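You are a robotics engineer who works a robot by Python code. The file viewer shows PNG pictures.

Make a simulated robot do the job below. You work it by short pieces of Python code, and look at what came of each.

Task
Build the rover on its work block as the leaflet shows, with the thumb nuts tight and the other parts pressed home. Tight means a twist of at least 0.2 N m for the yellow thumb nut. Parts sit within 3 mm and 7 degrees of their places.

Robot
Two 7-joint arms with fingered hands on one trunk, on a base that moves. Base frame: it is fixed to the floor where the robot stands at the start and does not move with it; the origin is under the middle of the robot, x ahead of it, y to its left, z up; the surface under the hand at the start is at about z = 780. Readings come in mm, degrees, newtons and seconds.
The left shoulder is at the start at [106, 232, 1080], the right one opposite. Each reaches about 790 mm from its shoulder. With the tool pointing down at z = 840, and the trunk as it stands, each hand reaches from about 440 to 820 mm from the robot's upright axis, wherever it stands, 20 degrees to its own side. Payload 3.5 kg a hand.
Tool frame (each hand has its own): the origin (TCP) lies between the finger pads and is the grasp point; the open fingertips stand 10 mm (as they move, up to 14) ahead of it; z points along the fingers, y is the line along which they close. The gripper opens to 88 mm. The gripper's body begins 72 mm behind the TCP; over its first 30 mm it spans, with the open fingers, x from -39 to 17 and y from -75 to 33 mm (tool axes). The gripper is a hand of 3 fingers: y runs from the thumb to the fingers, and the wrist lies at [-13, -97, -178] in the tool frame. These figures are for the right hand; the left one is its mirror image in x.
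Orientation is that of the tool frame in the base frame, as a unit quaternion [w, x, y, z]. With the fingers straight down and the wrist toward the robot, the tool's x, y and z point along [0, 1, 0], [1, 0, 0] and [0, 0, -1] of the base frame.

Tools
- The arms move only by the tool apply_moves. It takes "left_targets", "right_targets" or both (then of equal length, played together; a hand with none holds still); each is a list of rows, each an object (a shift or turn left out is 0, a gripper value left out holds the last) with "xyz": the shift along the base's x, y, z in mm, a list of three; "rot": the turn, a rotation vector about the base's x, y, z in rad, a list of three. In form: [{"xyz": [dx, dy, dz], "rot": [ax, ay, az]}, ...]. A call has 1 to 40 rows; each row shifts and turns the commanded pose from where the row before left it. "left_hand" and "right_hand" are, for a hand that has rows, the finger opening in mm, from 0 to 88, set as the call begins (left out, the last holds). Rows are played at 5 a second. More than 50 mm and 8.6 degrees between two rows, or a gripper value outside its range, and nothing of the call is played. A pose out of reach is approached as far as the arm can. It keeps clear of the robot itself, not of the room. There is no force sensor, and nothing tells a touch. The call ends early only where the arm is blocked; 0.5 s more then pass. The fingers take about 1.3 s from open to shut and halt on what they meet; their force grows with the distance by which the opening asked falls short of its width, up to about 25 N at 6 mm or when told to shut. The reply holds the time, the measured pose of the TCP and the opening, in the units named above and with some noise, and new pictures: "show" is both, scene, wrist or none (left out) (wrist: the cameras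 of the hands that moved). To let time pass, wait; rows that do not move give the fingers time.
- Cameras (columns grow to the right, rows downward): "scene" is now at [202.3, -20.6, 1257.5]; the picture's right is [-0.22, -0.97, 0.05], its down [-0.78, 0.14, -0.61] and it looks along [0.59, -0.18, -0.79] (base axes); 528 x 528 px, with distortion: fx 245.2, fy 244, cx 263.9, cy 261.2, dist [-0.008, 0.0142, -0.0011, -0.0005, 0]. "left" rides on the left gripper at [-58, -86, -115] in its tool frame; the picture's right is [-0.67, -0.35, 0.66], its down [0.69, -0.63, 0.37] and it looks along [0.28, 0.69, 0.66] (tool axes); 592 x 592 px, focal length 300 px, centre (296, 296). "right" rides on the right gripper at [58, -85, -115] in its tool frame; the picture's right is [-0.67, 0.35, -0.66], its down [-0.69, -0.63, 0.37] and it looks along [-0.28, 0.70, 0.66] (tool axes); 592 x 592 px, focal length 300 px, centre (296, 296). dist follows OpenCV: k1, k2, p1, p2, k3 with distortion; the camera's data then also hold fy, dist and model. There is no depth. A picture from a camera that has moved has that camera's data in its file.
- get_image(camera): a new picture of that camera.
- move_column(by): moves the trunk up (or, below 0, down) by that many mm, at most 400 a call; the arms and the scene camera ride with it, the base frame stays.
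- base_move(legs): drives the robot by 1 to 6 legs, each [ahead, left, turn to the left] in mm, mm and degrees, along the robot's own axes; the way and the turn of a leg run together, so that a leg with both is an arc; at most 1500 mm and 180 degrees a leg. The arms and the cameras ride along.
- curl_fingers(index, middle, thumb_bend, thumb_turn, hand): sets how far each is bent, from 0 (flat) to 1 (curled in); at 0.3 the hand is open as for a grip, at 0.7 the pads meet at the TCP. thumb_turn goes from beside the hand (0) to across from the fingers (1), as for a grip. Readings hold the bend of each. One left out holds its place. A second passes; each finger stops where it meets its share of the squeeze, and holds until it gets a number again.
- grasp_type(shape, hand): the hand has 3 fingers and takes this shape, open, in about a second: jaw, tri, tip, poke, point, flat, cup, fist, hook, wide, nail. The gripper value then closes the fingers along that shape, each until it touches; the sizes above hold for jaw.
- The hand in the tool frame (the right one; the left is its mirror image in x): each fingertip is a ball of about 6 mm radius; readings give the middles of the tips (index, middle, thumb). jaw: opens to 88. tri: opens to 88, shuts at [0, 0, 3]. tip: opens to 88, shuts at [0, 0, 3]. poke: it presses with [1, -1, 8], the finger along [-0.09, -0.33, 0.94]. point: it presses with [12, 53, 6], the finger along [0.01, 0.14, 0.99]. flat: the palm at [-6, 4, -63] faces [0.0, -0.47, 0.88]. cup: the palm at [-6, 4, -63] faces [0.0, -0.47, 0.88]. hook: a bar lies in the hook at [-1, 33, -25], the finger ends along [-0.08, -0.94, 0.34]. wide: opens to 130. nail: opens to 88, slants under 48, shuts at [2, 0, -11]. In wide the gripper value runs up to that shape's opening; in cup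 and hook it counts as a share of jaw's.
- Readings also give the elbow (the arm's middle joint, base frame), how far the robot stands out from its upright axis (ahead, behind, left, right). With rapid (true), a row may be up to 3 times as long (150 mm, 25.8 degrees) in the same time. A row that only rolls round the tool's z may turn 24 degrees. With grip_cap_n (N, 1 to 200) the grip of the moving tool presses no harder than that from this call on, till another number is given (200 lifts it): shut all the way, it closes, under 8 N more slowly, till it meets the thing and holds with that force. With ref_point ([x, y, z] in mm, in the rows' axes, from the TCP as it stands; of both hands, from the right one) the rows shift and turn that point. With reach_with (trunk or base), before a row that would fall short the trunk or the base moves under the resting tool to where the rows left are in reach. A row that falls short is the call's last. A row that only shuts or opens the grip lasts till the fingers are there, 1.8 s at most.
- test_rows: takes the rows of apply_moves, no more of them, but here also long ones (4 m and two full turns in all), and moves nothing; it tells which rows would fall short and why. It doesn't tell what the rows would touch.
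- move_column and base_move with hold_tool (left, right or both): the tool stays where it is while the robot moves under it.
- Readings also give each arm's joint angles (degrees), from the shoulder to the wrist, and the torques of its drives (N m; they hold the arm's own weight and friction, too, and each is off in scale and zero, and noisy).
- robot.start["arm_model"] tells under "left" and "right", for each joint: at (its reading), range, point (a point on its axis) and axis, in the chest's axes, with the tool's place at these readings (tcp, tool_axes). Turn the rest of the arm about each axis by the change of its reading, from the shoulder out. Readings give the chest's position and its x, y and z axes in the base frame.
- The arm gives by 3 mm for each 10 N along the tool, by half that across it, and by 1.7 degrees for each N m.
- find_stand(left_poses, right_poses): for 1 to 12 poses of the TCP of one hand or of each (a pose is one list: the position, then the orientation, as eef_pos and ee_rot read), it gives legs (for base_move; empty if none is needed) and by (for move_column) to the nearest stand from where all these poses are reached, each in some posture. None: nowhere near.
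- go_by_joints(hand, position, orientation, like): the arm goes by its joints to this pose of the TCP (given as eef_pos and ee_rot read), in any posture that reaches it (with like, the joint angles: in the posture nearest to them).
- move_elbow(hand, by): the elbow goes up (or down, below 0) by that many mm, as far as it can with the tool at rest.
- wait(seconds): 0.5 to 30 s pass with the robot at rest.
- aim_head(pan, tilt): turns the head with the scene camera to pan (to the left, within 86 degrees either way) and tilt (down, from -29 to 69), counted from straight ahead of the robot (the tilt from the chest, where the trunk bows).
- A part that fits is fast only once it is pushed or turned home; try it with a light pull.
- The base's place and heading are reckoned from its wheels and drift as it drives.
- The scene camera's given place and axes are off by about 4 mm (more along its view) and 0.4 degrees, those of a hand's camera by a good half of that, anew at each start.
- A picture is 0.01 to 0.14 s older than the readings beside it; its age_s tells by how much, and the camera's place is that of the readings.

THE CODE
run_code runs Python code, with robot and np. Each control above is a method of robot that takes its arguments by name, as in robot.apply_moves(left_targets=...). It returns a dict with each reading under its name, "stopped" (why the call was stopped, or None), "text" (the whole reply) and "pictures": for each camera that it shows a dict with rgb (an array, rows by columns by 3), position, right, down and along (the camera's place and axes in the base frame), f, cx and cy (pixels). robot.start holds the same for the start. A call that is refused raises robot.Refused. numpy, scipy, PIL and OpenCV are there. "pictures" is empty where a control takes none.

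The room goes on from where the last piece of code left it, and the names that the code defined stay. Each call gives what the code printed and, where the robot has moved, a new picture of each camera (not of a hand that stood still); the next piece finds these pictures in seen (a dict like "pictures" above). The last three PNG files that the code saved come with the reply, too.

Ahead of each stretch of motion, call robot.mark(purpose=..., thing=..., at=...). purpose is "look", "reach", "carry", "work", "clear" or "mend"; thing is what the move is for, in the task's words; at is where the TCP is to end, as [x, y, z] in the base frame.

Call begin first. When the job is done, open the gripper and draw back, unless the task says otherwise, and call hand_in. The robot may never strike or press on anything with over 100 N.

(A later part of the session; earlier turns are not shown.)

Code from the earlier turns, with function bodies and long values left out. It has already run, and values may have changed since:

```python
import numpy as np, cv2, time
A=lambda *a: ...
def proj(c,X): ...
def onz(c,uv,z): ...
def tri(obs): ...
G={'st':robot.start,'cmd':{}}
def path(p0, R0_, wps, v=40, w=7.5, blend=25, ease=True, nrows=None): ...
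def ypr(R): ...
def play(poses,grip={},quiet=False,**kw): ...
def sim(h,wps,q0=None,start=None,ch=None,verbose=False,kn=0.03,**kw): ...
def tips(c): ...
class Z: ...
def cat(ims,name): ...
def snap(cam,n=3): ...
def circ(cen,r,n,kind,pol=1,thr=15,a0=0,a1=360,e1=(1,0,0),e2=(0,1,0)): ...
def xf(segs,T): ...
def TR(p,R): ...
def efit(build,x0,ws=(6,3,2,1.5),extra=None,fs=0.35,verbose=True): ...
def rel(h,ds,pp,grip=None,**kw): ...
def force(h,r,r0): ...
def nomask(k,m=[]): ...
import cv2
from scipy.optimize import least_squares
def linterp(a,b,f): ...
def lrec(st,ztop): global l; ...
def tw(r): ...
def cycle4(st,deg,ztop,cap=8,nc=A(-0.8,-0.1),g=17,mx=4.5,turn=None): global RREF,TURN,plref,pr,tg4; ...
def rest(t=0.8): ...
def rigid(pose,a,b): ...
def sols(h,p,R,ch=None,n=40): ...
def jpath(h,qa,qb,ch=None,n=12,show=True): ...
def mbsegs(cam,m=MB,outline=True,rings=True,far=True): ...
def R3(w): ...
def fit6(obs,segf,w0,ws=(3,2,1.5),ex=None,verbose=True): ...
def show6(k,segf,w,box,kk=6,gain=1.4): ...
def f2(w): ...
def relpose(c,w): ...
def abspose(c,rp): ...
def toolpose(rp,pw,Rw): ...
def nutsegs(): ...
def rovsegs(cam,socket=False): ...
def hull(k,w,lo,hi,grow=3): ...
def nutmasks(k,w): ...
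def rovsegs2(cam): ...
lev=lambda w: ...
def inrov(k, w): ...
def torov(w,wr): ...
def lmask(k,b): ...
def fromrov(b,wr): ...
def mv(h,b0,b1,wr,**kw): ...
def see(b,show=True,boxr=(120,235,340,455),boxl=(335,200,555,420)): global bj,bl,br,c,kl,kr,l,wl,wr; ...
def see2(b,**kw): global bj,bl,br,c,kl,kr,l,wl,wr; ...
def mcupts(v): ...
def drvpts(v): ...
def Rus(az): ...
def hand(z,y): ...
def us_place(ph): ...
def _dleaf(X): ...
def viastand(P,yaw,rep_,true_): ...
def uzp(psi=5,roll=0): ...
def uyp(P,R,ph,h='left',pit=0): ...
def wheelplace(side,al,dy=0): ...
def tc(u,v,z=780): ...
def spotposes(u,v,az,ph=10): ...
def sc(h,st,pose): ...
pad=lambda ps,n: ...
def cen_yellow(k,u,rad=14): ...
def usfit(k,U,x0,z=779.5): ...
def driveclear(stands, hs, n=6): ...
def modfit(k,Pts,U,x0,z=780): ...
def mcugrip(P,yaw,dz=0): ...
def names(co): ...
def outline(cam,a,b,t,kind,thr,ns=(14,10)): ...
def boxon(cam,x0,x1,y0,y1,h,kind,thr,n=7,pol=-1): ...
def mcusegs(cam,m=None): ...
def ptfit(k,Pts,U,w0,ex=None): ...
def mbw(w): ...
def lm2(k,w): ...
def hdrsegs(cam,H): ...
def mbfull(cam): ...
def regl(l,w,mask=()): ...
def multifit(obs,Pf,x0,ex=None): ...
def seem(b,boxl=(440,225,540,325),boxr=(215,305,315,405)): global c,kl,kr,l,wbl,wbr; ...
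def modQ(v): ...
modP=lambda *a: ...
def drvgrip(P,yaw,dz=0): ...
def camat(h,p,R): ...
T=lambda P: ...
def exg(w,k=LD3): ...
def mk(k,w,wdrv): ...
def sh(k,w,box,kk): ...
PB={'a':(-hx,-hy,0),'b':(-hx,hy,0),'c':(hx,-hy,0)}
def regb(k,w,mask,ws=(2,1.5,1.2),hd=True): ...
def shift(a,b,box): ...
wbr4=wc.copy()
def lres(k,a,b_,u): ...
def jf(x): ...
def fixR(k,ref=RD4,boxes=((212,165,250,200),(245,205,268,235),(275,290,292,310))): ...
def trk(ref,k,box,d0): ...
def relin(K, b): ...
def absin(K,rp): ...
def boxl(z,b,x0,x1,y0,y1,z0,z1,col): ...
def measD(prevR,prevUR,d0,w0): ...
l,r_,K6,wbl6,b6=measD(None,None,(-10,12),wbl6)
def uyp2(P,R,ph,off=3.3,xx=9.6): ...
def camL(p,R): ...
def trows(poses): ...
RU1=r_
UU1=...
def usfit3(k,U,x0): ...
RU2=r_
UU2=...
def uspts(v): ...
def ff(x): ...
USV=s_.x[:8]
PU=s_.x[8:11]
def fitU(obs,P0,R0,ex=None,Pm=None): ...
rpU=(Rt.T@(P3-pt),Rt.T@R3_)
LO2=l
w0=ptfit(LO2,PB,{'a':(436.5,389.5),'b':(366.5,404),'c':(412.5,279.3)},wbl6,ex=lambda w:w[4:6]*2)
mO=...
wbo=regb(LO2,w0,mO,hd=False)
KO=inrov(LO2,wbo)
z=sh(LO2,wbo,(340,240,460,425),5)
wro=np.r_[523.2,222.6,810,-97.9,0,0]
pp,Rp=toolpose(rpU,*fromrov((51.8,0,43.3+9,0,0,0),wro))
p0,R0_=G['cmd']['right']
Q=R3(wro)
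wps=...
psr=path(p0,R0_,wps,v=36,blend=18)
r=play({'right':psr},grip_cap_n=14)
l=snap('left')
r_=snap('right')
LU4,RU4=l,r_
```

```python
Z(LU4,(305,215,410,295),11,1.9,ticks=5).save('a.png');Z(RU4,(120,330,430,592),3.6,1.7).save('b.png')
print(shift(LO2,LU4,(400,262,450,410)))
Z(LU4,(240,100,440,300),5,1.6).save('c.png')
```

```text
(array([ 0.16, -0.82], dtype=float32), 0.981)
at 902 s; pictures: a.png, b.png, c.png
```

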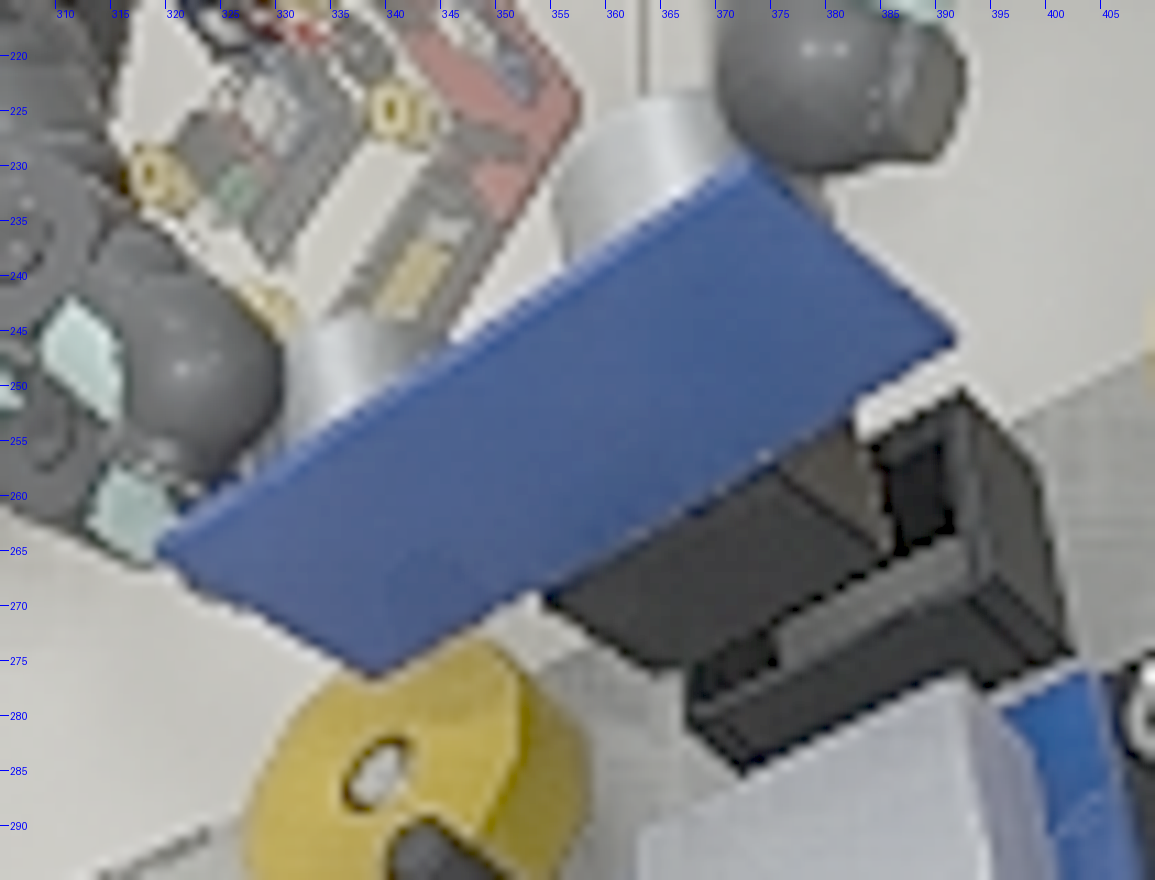

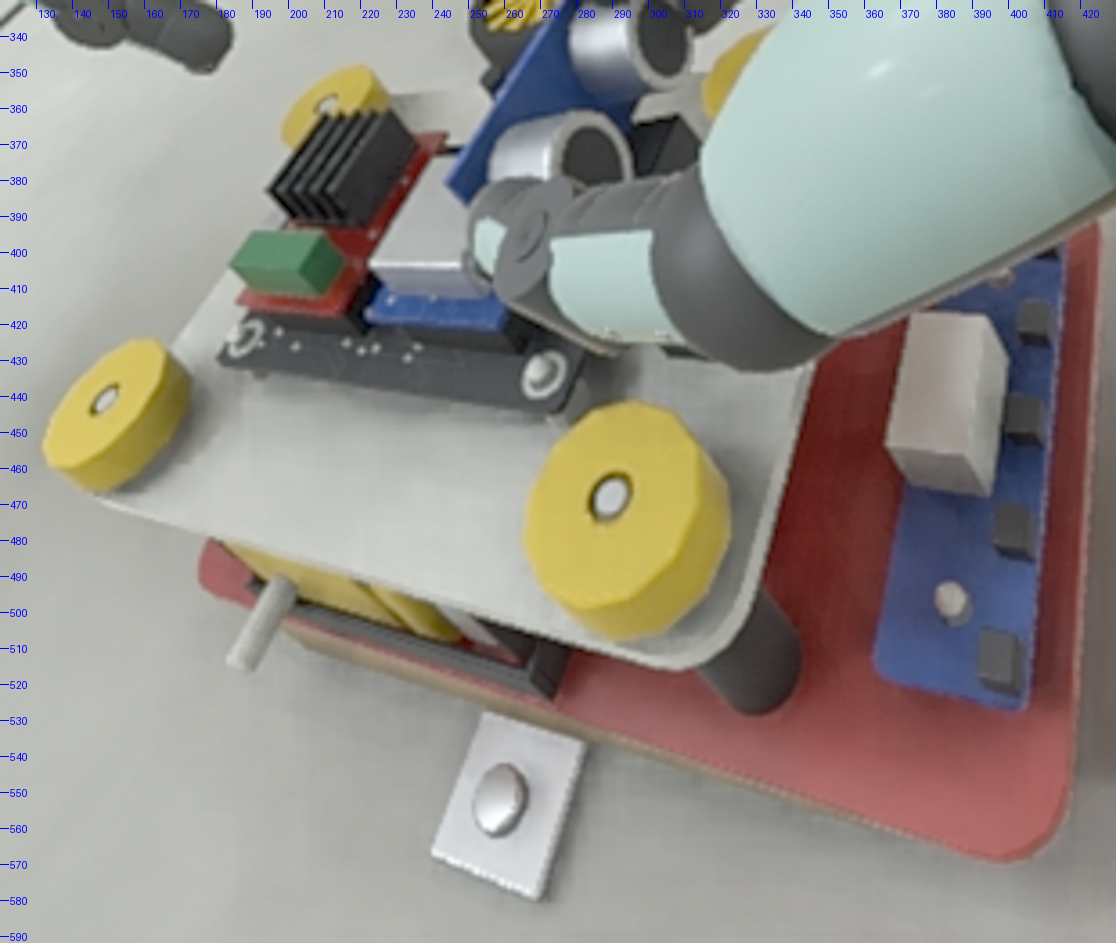

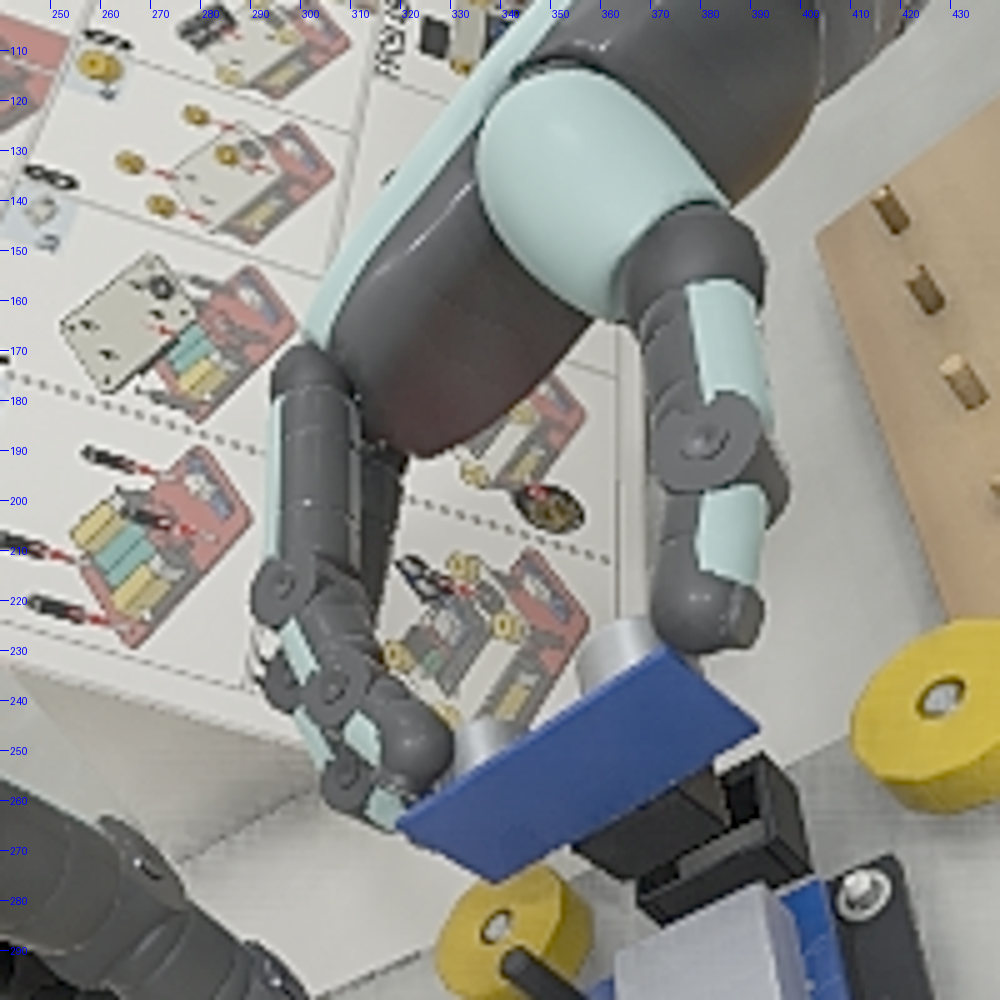

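```python
wbo4=regb(LU4,wbo,mO,hd=False);KO4=inrov(LU4,wbo4)
# nut centres from the left camera
def nutfit(k,u0,z=2.9):
    P=onz(k,u0,z);x=efit(lambda w:[(nomask(k),[circ(A(w[0],w[1],z),3.26,16,'yel',-1,20,0,360)])],P[:2],ws=(2,1.5),verbose=False);return A(x[0],x[1],z)
NU={'fn':nutfit(KO4,(428,239.3)),'ff':nutfit(KO4,(339,285.5)),'rn':nutfit(KO4,(483,429)),'rf':nutfit(KO4,(342,445))};print(NU)
PB2=dict(PB);PB2.update(NU)
w0=ptfit(RU4,PB2,{'a':(188,423.7),'c':(271.3,433.7),'fn':(289,467.6),'rn':(149,440.5),'rf':(211,359.5)},wbr4,ex=lambda w:w[4:6]*2)
def regr(k,w,mask,nuts=('fn','rn')):
    k2=nomask(k,list(mask));cm=R3(w).T@(k['position']-w[:3]);S1=mbsegs(cm)+[circ(NU[n],3.26,16,'yel',-1,20,0,360) for n in nuts]
    return efit(lambda w:[(k2,xf(S1,TR(w[:3],R3(w))))],w,ws=(2,1.5,1.2),extra=lambda w:w[4:6]*2)
mRU=[[(180,412),(195,350),(330,300),(400,300),(400,430),(285,428),(265,422),(200,416)]]
wru=regr(RU4,w0,mRU);KU4=inrov(RU4,wru)
def uspts2(v):
    a,zb,zt,ty,tx,px,py,pz,p0,t=v;zc=(zb+zt)/2
    return {'btA':(t,a,zt),'btB':(t,-a,zt),'bbA':(t,a,zb),'bbB':(t,-a,zb),'ktA':(0,a,zt),'ktB':(0,-a,zt),'kbA':(0,a,zb),'kbB':(0,-a,zb),'dA':(tx,ty,zc),'dB':(tx,-ty,zc),'ptA':(px,py,pz),'ptB':(px,-py,pz),'pbA':(px,py,0),'pbB':(px,-py,0),'qA':(p0,py,0),'qB':(p0,-py,0),'qtA':(p0,py,zb),'qtB':(p0,-py,zb)}
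UL4={'ktB':(373.5,230),'ktA':(318.8,265.3),'kbB':(392.4,245.8),'kbA':(338.8,276.9),'qtB':(374.7,256.7),'qtA':(353.7,269),'qB':(386,265.7),'qA':(364.7,276.2)}
UR4={'ktB':(243.3,380.5),'dA':(304,340.3),'dB':(284.6,376.5),'ptA':(308.3,361.7)}
def ff(x):
    P=uspts2(np.r_[x[:9],1.6]);o=[]
    for k,U_,w in ((RU1,UU1,x[9:13]+np.r_[x[13:16],0]),(RU2,UU2,x[9:13])):
        o+=[proj(k,w[:3]+Rus(w[3])@A(P[n]))-A(u) for n,u in U_.items()]
    b=x[16:22]
    for k,U_ in ((KO4,UL4),(KU4,UR4)): o+=[proj(k,b[:3]+R3(b)@A(P[n]))-A(u) for n,u in U_.items()]
    return np.r_[np.concatenate(o),x[13:16]*0.5,(x[11]-782.3)*0.3,x[8]*0.5]
s_=least_squares(ff,np.r_[USV,0,PU,-184.4,0,0,0,53,0,8,0,0,0],loss='soft_l1',f_scale=0.6);print(s_.x[:9].round(2),s_.x[9:16].round(1),s_.x[16:].round(2));print(s_.fun.round(1))
print((np.sqrt(np.diag(np.linalg.inv(s_.jac.T@s_.jac)))*0.4).round(2))
USV2=np.r_[s_.x[:9],1.6];UP3=uspts2(USV2);bU=s_.x[16:]
t=(tips(RU4)-wru[:3])@R3(wru);print(((t-bU[:3])@R3(bU)).round(1))
zl=Z(KO4,(305,215,410,295),9,1.9,ticks=5);zr=Z(KU4,(230,310,330,400),8,1.8)
for z in (zl,zr):
    for n,p in UP3.items(): z.dot(bU[:3]+R3(bU)@A(p))
cat([zl.im,zr.im],'a.png')
```

```text
fit [524.73 223.42 856.66 -98.71   0.05   0.02] n 33 / 112 med 0.2 sd [0.13 0.29 0.4  0.14 0.15 0.15]
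{'fn': array([ 58.97, -36.17,   2.9 ]), 'ff': array([58.28, 35.86,  2.9 ]), 'rn': array([-55.25, -37.53,   2.9 ]), 'rf': array([-56.17,  34.51,   2.9 ])}
ptfit [523.92 219.38 852.25 -98.66  -0.01  -0.1 ] 1.51
fit [523.2  218.93 853.06 -98.52   0.08  -0.07] n 58 / 144 med 0.25 sd [0.24 0.41 0.37 0.08 0.13 0.14]
[21.54 13.09 33.9  12.47 13.62 11.69  8.39 12.67 -0.52] [ 393.4 -143.2  784.1 -184.2   -0.1    0.7    0.7] [50.54  0.9   7.89  1.68 -8.26 -1.87]
[-0.  -0.4  0.5  0.1 -0.9 -0.5 -0.1  0.1  0.3  0.5  0.2 -0.1 -0.6  0.2 -0.3 -0.5  1.  -0.1 -0.2 -0.   0.2  0.1  0.2 -0.4 -0.3  0.6 -0.3  0.2 -0.5
 -0.1 -0.1 -0.  -0.2  0.  -0.1  0.2 -0.2  0.2  0.   0.  -0.4 -0.6  0.4  0.2 -0.8  0.2 -0.5  0.3  0.4  0.8  0.7 -0.3 -0.1  0.3  0.4  0.5 -0.3]
[0.13 0.33 0.43 0.13 0.25 0.32 0.11 0.31 0.3  0.96 0.63 0.75 0.32 0.51 0.37 0.55 0.44 0.19 0.4  0.44 0.73 0.33]
[[  8.   17.1  34.5]
 [ 11.2  25.2  19.7]
 [  9.  -23.6  27.1]]
at 902 s; pictures: a.png
```

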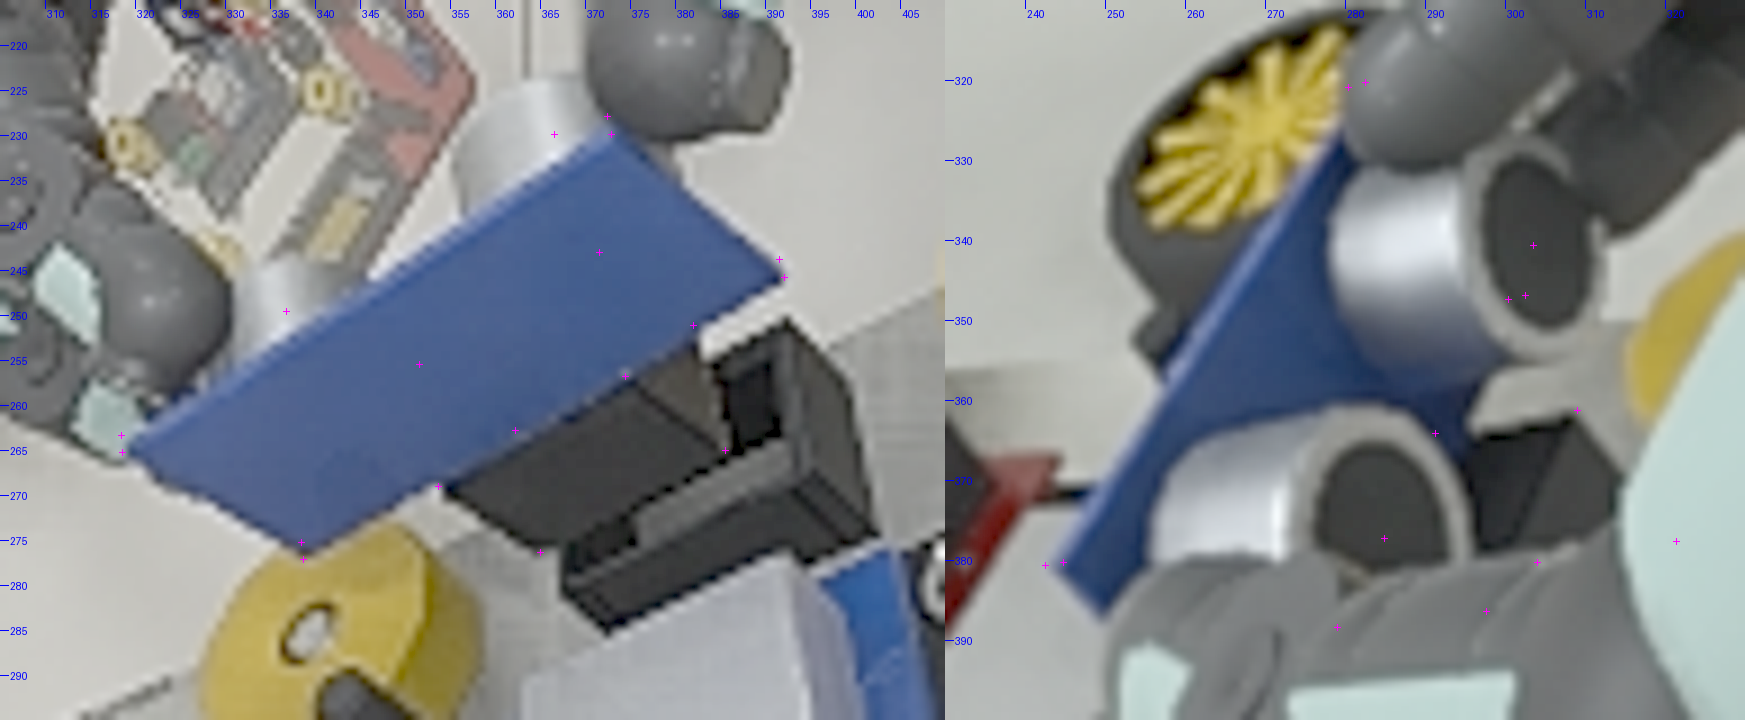

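```python
def fixK(K,ref,k,boxes):
    d=np.array([shift(ref,k,b)[0] for b in boxes]);print('shifts',d.tolist());d=d.mean(0)
    K2=dict(K);K2['rgb']=k['rgb'];K2['cx']=K['cx']+d[0];K2['cy']=K['cy']+d[1];return K2
BXL=((402,268,425,292),(425,375,452,402),(355,390,380,416),(412,228,445,260))
KO4=fixK(KO,LO2,LU4,BXL)
NU={'fn':nutfit(KO,(428,240)),'ff':nutfit(KO,(339,286)),'rn':nutfit(KO,(483,429.5)),'rf':nutfit(KO,(342,446))};print(NU)
PB2=dict(PB);PB2.update(NU)
w0=ptfit(RU4,PB2,{'a':(188,423.7),'c':(271.3,433.7),'fn':(289,467.6),'rn':(149,440.5),'rf':(211,359.5)},wbr4,ex=lambda w:w[4:6]*2)
wru=regr(RU4,w0,mRU);KU4=inrov(RU4,wru)
s_=least_squares(ff,np.r_[USV,0,PU,-184.4,0,0,0,53,0,8,0,0,0],loss='soft_l1',f_scale=0.6);print(s_.x[:9].round(2),s_.x[9:16].round(1),s_.x[16:].round(2));print(s_.fun.round(1))
USV2=np.r_[s_.x[:9],1.6];UP3=uspts2(USV2);bU=s_.x[16:]
t=(tips(RU4)-wru[:3])@R3(wru);print(((t-bU[:3])@R3(bU)).round(1))
print({n:(bU[:3]+R3(bU)@A(UP3[n])).round(1) for n in ('qA','qB','pbA','pbB')})
print(tri([(KO4,UL4['ktB']),(KU4,UR4['ktB'])]))
z=sh(RU4,wru,(130,340,340,520),5)
for n in NU: z.dot(wru[:3]+R3(wru)@NU[n])
z.save('a.png')
```

```text
shifts [[0.1899999976158142, -0.6100000143051147], [0.15000000596046448, -0.9700000286102295], [0.23999999463558197, -0.8700000047683716], [0.20999999344348907, -0.4699999988079071]]
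{'fn': array([ 59.36, -36.61,   2.9 ]), 'ff': array([59.24, 36.74,  2.9 ]), 'rn': array([-57.45, -36.96,   2.9 ]), 'rf': array([-57.72,  36.45,   2.9 ])}
ptfit [525.1  221.4  850.2  -98.25  -0.    -0.11] 1.47
fit [524.92 221.56 850.14 -98.25   0.07  -0.1 ] n 65 / 144 med 0.23 sd [0.23 0.4  0.36 0.07 0.13 0.14]
[21.93 13.33 34.63 12.71 13.87 11.89  8.56 13.01 -0.66] [ 395.6 -141.9  782.3 -184.2    0.     0.5    0.3] [51.1   1.44  7.9   1.43 -8.63 -1.91]
[-0.1 -0.5  0.4  0.1 -0.9 -0.4 -0.   0.1  0.3  0.6  0.2 -0.1 -0.5  0.3 -0.3 -0.5  0.9 -0.1 -0.2 -0.   0.2  0.1  0.2 -0.4 -0.3  0.7 -0.3  0.3 -0.7
 -0.1 -0.2  0.  -0.4 -0.1 -0.1  0.2 -0.2  0.2 -0.   0.1 -0.5 -0.7  0.3  0.1 -0.5  0.3 -0.6  0.7  0.3  0.9  0.6 -0.2  0.   0.3  0.1 -0.  -0.3]
[[ 10.9  14.9  36.9]
 [ 14.   22.9  22.1]
 [ 11.8 -25.9  29.4]]
{'qA': array([50.3, 10. ,  7.5]), 'qB': array([50.6, -7.1,  8.1]), 'pbA': array([62.7, 10.3,  9.4]), 'pbB': array([63. , -6.8, 10. ])}
(array([ 46.44, -19.46,  42.62]), [0.5, 0.6])
at 902 s; pictures: a.png
```

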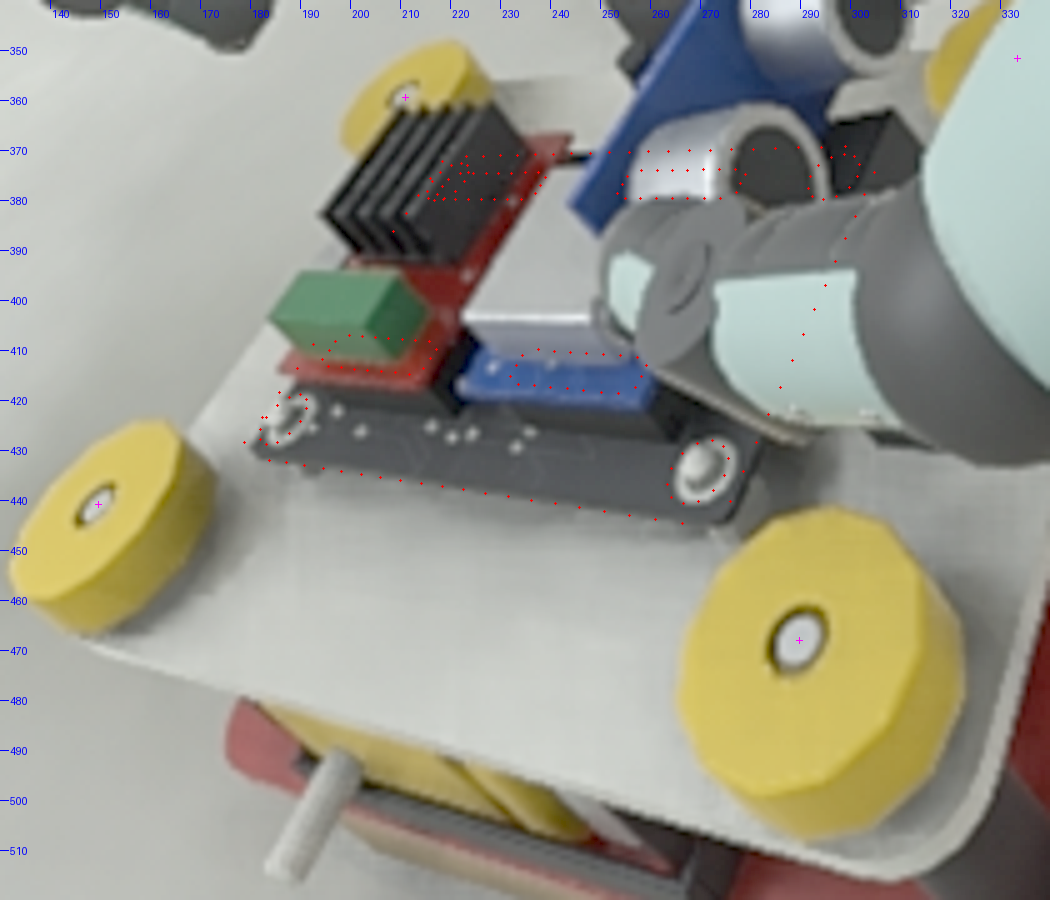

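```python
r0=G['st']
r=mv('right',bU,A(53.4,0.15,4.3,0,0,0),wru,v=8,w=5,grip_cap_n=14)
l=snap('left');r_=snap('right');LU5,RU5=l,r_;r5=r
print(r['right_fingertips'],force('right',r,r0))
KO5=fixK(KO,LO2,LU5,BXL)
Z(KO5,(315,215,420,295),11,1.9,ticks=5).save('a.png');Z(r_,(130,290,370,520),4.4,1.8).save('b.png');print(shift(RU4,RU5,(255,335,315,380)))
```

```text
t=903.7 right p=[509.5 154.  885.1] ypr=[-10.    3.4  82.1] err=[-0.2  0.6  1.6] rerr=[-0.3  0.1 -0. ] w=33.2 q=[51, 54, -51, 109, 116, -4, 29] stop=None
[[5.2, 19.6, 3.3], [-9.0, 27.1, 3.0], [-0.3, -23.0, 3.0]] [-5.3 -2.   1.4]
shifts [[0.2800000011920929, -0.8100000023841858], [0.20999999344348907, -1.340000033378601], [0.28999999165534973, -1.2100000381469727], [0.25999999046325684, -0.6000000238418579]]
(array([-0.41,  1.24], dtype=float32), 0.884)
at 904 s; pictures: scene, right, a.png, b.png
```

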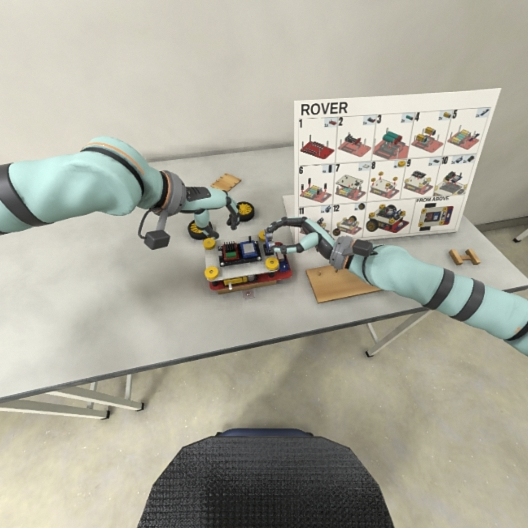

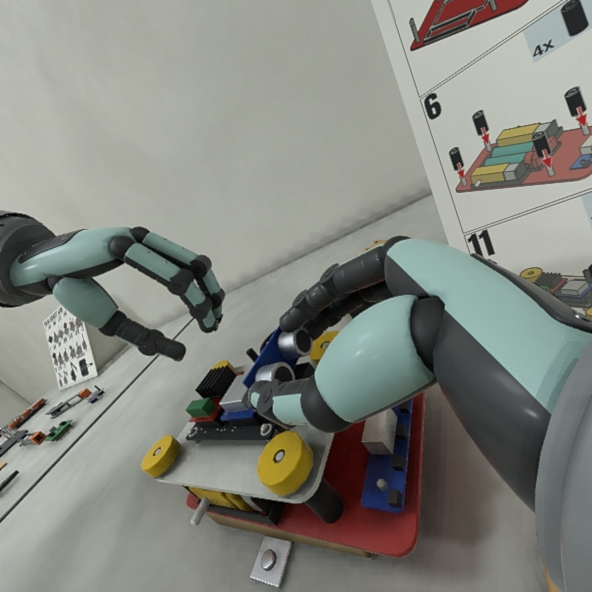

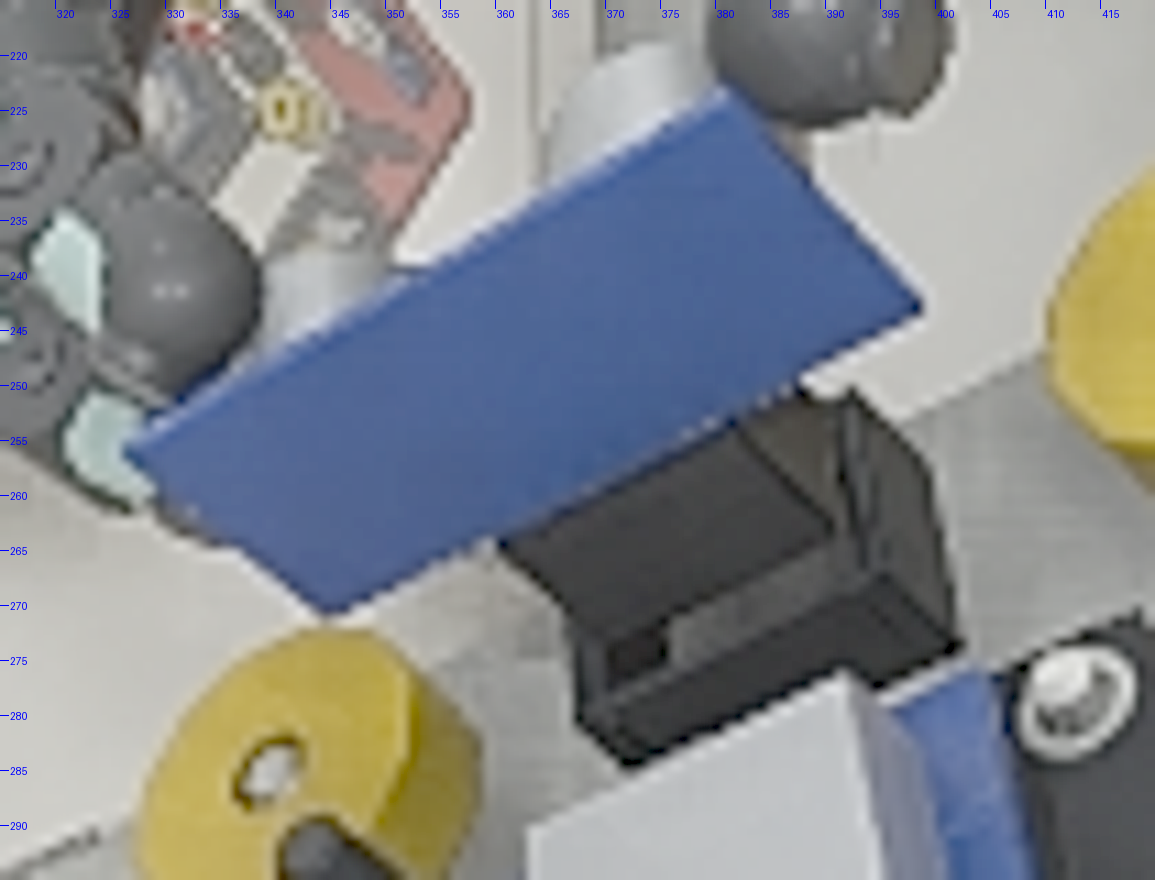

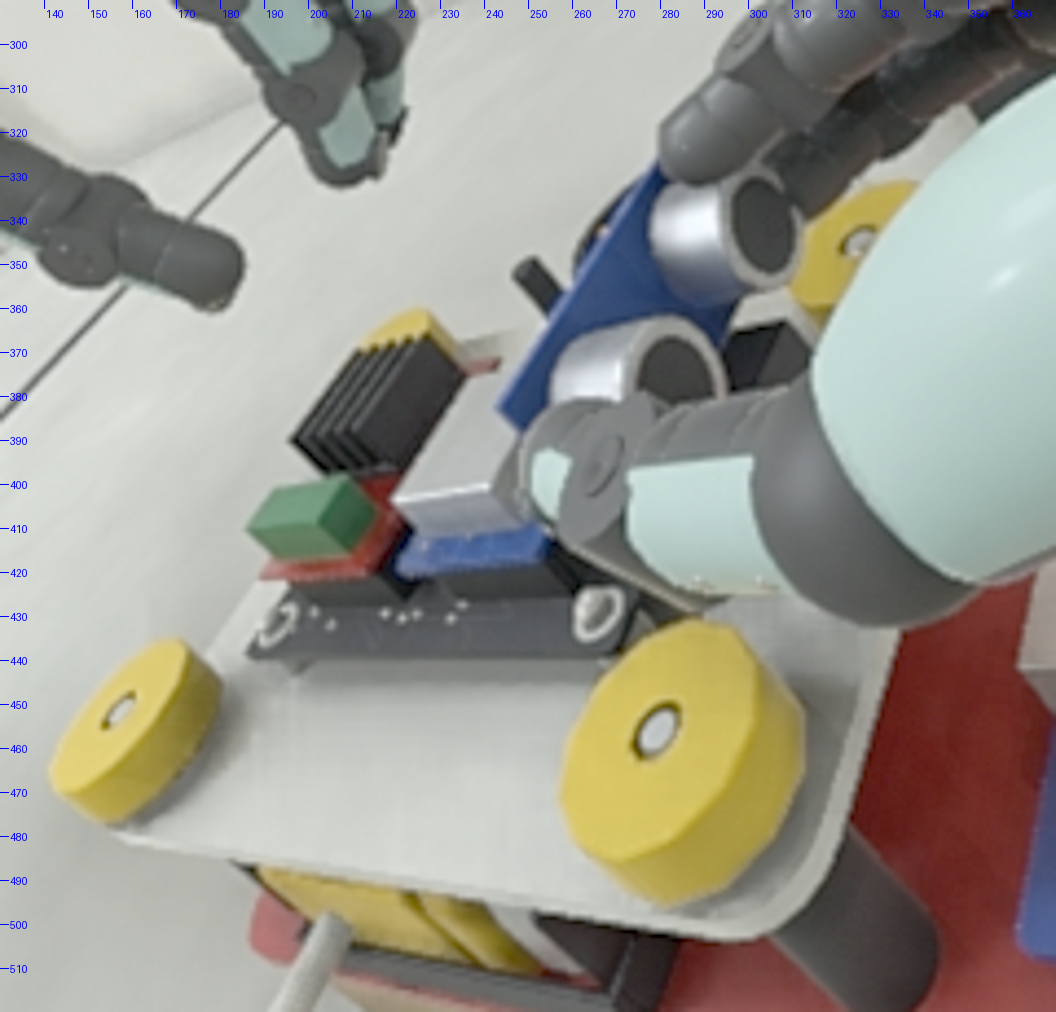

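```python
w0=ptfit(RU5,PB2,{'a':(193,431.5),'c':(266,429.5),'fn':(279,455.8),'rn':(157,451.3),'ff':(325.7,345)},wru,ex=lambda w:w[4:6]*2)
mRU=[[(183,420),(195,350),(330,360),(400,300),(400,430),(285,428),(275,432),(262,420),(200,424)]]
wru5=regr(RU5,w0,mRU);KU5=inrov(RU5,wru5)
KO5=fixK(KO,LO2,LU5,(BXL[0],BXL[3],(330,275,360,300)))
UL5={'ktB':(381.3,224),'ktA':(325.8,256),'kbB':(399.2,242.8),'kbA':(344.8,271.3),'qtB':(381,253.3),'qtA':(359.8,264.2),'qB':(391.2,263.6)}
UR5={n:A(u)+A(-0.41,1.24) for n,u in UR4.items()}
bU5=multifit([(KO5,UL5),(KU5,UR5)],lambda x:UP3,A(53.4,0,4,0,0,0));print(G['res'].round(1))
print({n:(bU5[:3]+R3(bU5)@A(UP3[n])).round(1) for n in ('qA','qB','pbA','pbB')})
bl=ptfit(KO5,UP3,UL5,bU5)
z=Z(KO5,(345,225,415,295),14,2.3,ticks=5)
boxl(z,bU5,-0.66,11.9,-8.56,8.56,0,13,(255,255,0,130));boxl(z,A(59,0.15,2,0,0,0),-8.5,8.5,-11.3,11.3,0,0,(0,255,255,150));z.save('a.png')
```

```text
ptfit [523.72 221.05 850.81 -98.35  -0.22  -0.02] 1.23
fit [524.37 223.14 849.75 -98.05   0.1   -0.01] n 58 / 144 med 0.14 sd [0.35 0.61 0.4  0.1  0.13 0.14]
shifts [[0.2800000011920929, -0.8100000023841858], [0.25999999046325684, -0.6000000238418579], [0.3700000047683716, -0.699999988079071]]
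multifit [55.7  -0.36  3.05 -0.7  -1.38 -0.32] rms 0.58 max 1.2
[-1.1 -0.3 -0.2  0.5 -0.8 -0.  -0.4  0.2 -0.4 -0.2 -0.3  0.  -0.1 -0.5 -0.3  0.8 -0.5  1.1  0.1  1.2  0.9  0. ]
{'qA': array([55.1,  8.2,  3. ]), 'qB': array([54.9, -8.9,  3.1]), 'pbA': array([67.7,  8.1,  3.3]), 'pbB': array([67.5, -9.1,  3.4])}
ptfit [55.52 -0.47  3.   -0.93 -1.39  0.37] 0.35
at 904 s; pictures: a.png
```

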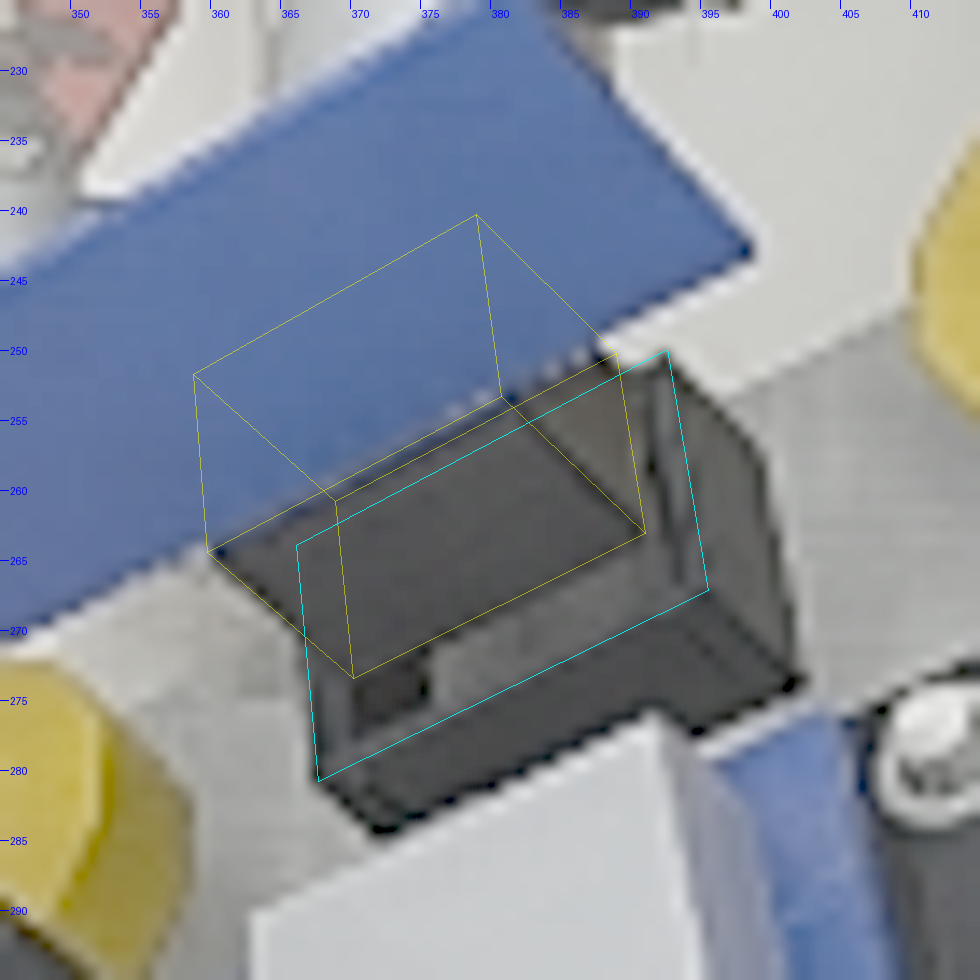

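```python
bm=(bU5+bl)/2
r=mv('right',bm,A(53.3,0.15,3.2,0,0,0),wru5,v=8,w=5,grip_cap_n=14)
l=snap('left');r_=snap('right');LU6,RU6=l,r_;r6=r
print(r['right_fingertips'],force('right',r,r5))
def trkb(ref,k,box,d0):
    x0,y0,x1,y1=box;g=lambda k:np.clip(np.float32(k['rgb'][...,2])-np.float32(k['rgb'][...,0]),0,50)
    M=np.float32([[1,0,x0+d0[0]],[0,1,y0+d0[1]]])
    cc,M=cv2.findTransformECC(np.ascontiguousarray(g(ref)[y0:y1,x0:x1]),g(k),M,cv2.MOTION_AFFINE,(3,200,1e-6),None,3)
    return (lambda u:M@A(u[0]-x0-.5,u[1]-y0-.5,1)+.5),cc
KO6=fixK(KO,LO2,LU6,(BXL[0],BXL[3],(330,278,360,300)))
f,cc=trkb(LU5,LU6,(322,218,404,273),(0,2.5));UL6={n:f(u) for n,u in UL5.items() if n[0]=='k'};print(cc,{n:u.round(1) for n,u in UL6.items()})
bU6=ptfit(KO6,UP3,UL6,bm,ex=lambda w:np.r_[(w[2]-3.2)*0.3,w[3:]*0.2])
z=Z(KO6,(320,215,415,295),11,2.3,ticks=5)
boxl(z,bU6,-0.66,11.9,-8.56,8.56,0,13,(255,255,0,130));boxl(z,A(59,0.15,2,0,0,0),-8.5,8.5,-11.3,11.3,0,0,(0,255,255,150));z.save('a.png');print(shift(RU5,RU6,(255,335,315,380)))
```

```text
t=904.5 right p=[511.1 156.5 885.5] ypr=[-9.2  3.6 83.7] err=[0.5 1.8 2.2] rerr=[-0.2 -0.2  0. ] w=34.4 q=[48, 51, -48, 107, 125, -8, 21] stop=None
[[5.2, 19.6, 3.3], [-10.1, 25.9, 3.5], [-1.0, -22.6, 2.9]] [-1.4  0.2  0.2]
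shifts [[0.11999999731779099, -0.8299999833106995], [0.07000000029802322, -0.7400000095367432], [0.20000000298023224, -0.8199999928474426]]
0.9982013623390971 {'ktB': array([381.3, 225.7]), 'ktA': array([324.7, 258.6]), 'kbB': array([399.6, 244.9]), 'kbA': array([344.1, 274.2])}
ptfit [51.45 -1.22  4.55 -0.15 -1.17  0.27] 0.4
(array([0.54, 0.28], dtype=float32), 0.923)
at 904 s; pictures: scene, a.png
```

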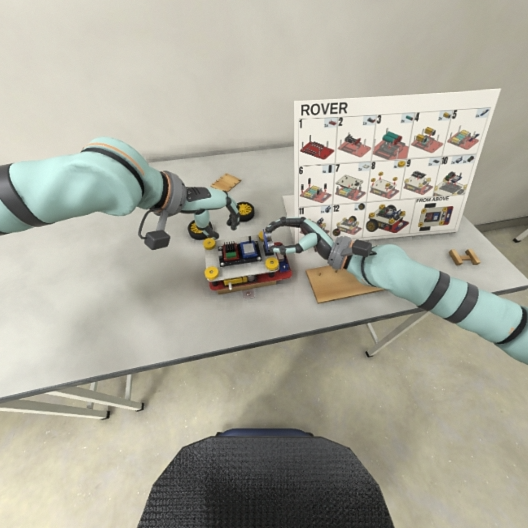

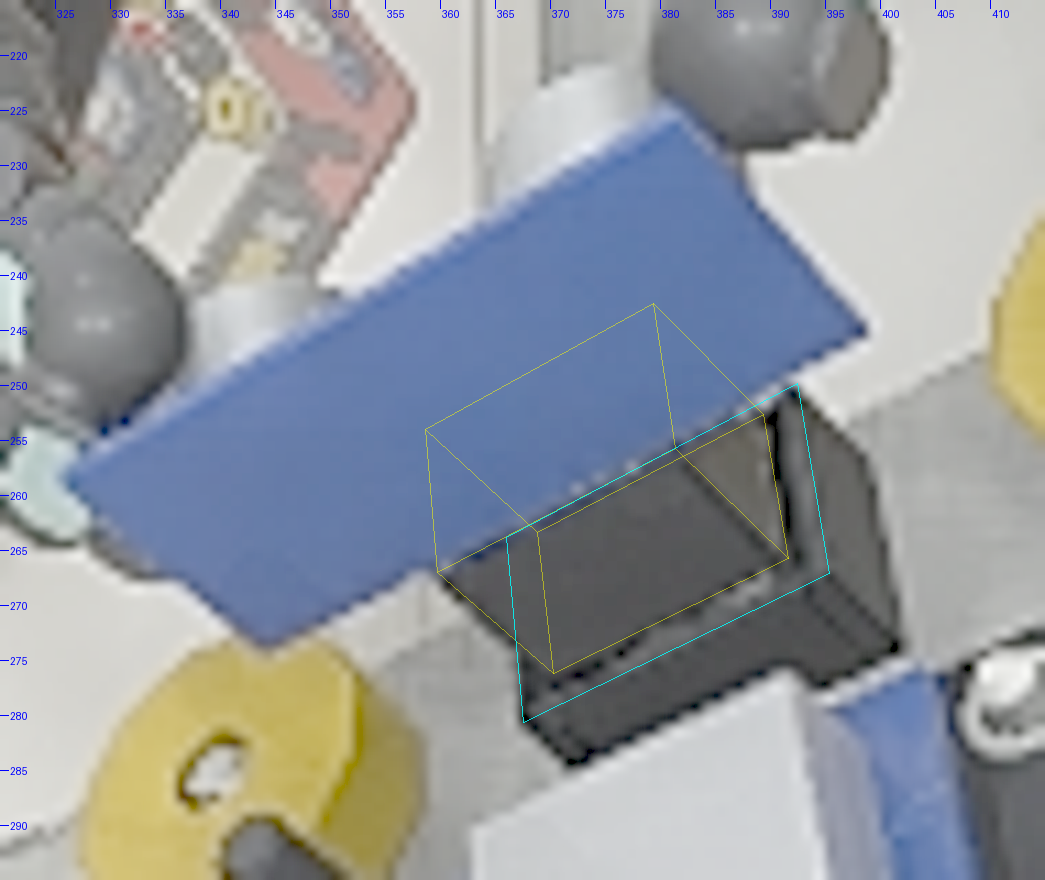

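```python
def measU(l,r_,d0,wprev,b0,mask=None):
    KOn=fixK(KO,LO2,l,(BXL[0],BXL[3],(330,280,360,300)))
    f,cc=trkb(LU5,l,(322,218,404,273),d0);ULn={n:f(u) for n,u in UL5.items() if n[0]=='k'};print('cc',round(cc,3),(f((360,248))-A(360,248)).round(1))
    w=regr(r_,wprev,mask or mRU);KUn=inrov(r_,w)
    d=shift(RU5,r_,(255,335,315,380));print('in hand',d);URn={n:A(u)+d[0] for n,u in UR5.items()}
    b=multifit([(KOn,ULn),(KUn,URn)],lambda x:UP3,b0)
    return KOn,KUn,w,b
w0=ptfit(RU6,PB2,{n:proj(RU6,wru5[:3]+R3(wru5)@A(PB2[n])) for n in('a','c','fn','rn')},wru5)
KO6,KU6,wru6,bU6=measU(LU6,RU6,(0,2.5),wru5,bm)
z=sh(RU6,wru6,(130,340,340,520),5)
for n in NU: z.dot(wru6[:3]+R3(wru6)@NU[n])
z.save('a.png')
```

```text
ptfit [524.37 223.14 849.75 -98.05   0.1   -0.01] 0.0
shifts [[0.11999999731779099, -0.8299999833106995], [0.07000000029802322, -0.7400000095367432], [0.20000000298023224, -0.8100000023841858]]
cc 0.998 [-0.4  2.3]
fit [525.02 223.56 850.02 -98.13   0.13  -0.03] n 56 / 144 med 0.11 sd [0.35 0.63 0.4  0.1  0.14 0.14]
in hand (array([0.54, 0.28], dtype=float32), 0.923)
multifit [53.42  0.09  3.38  0.5  -1.02 -0.41] rms 0.88 max 2.1
at 904 s; pictures: a.png
```

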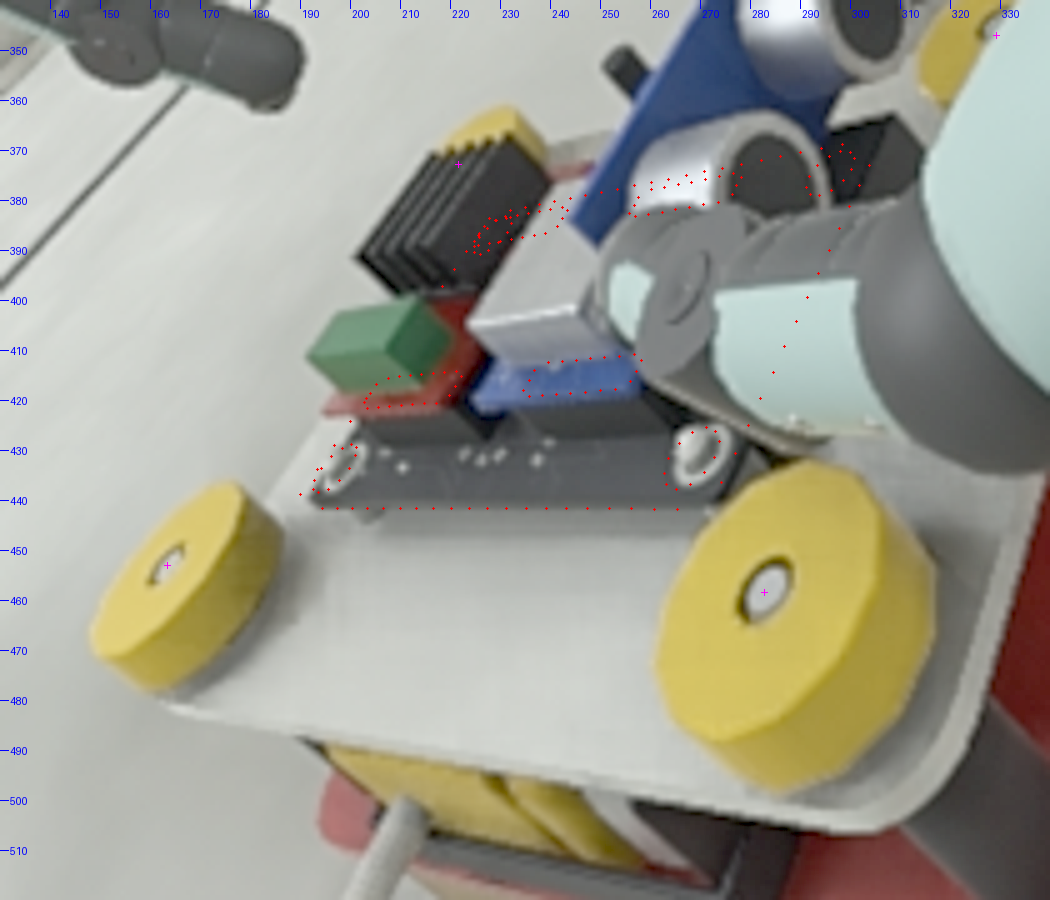

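```python
robot.mark(purpose='work',thing='ultrasonic sensor',at=[511.,156.5,874.])
r=rel('right',[(0.1,0.1,-1.5),(0.1,0.1,-3.2),(0.1,0.1,-5)],wru6,grip_cap_n=14);r7=r
print(r['right_fingertips'],force('right',r,r6))
l=snap('left');r_=snap('right');LU7,RU7=l,r_
KO7=fixK(KO,LO2,l,(BXL[0],BXL[3],(330,283,360,300)))
z=Z(KO7,(320,215,415,295),11,2.3,ticks=5);z.save('a.png');print(shift(RU5,RU7,(255,335,315,380)))
```

```text
t=905.6 right p=[511.4 155.7 879.1] ypr=[-9.3  3.5 83.8] err=[0.7 1.  0.7] rerr=[-0.1 -0.1  0. ] w=30.5 q=[47, 50, -46, 106, 120, -10, 24] stop=None
[[5.2, 19.6, 3.3], [-9.0, 23.7, 3.3], [0.0, -21.8, 3.5]] [-0.7 -0.1 -0.2]
shifts [[0.11999999731779099, -0.9200000166893005], [0.11999999731779099, -0.7699999809265137], [0.1899999976158142, -0.8600000143051147]]
(array([3.48, 7.02], dtype=float32), 0.755)
at 906 s; pictures: scene, right, a.png
```

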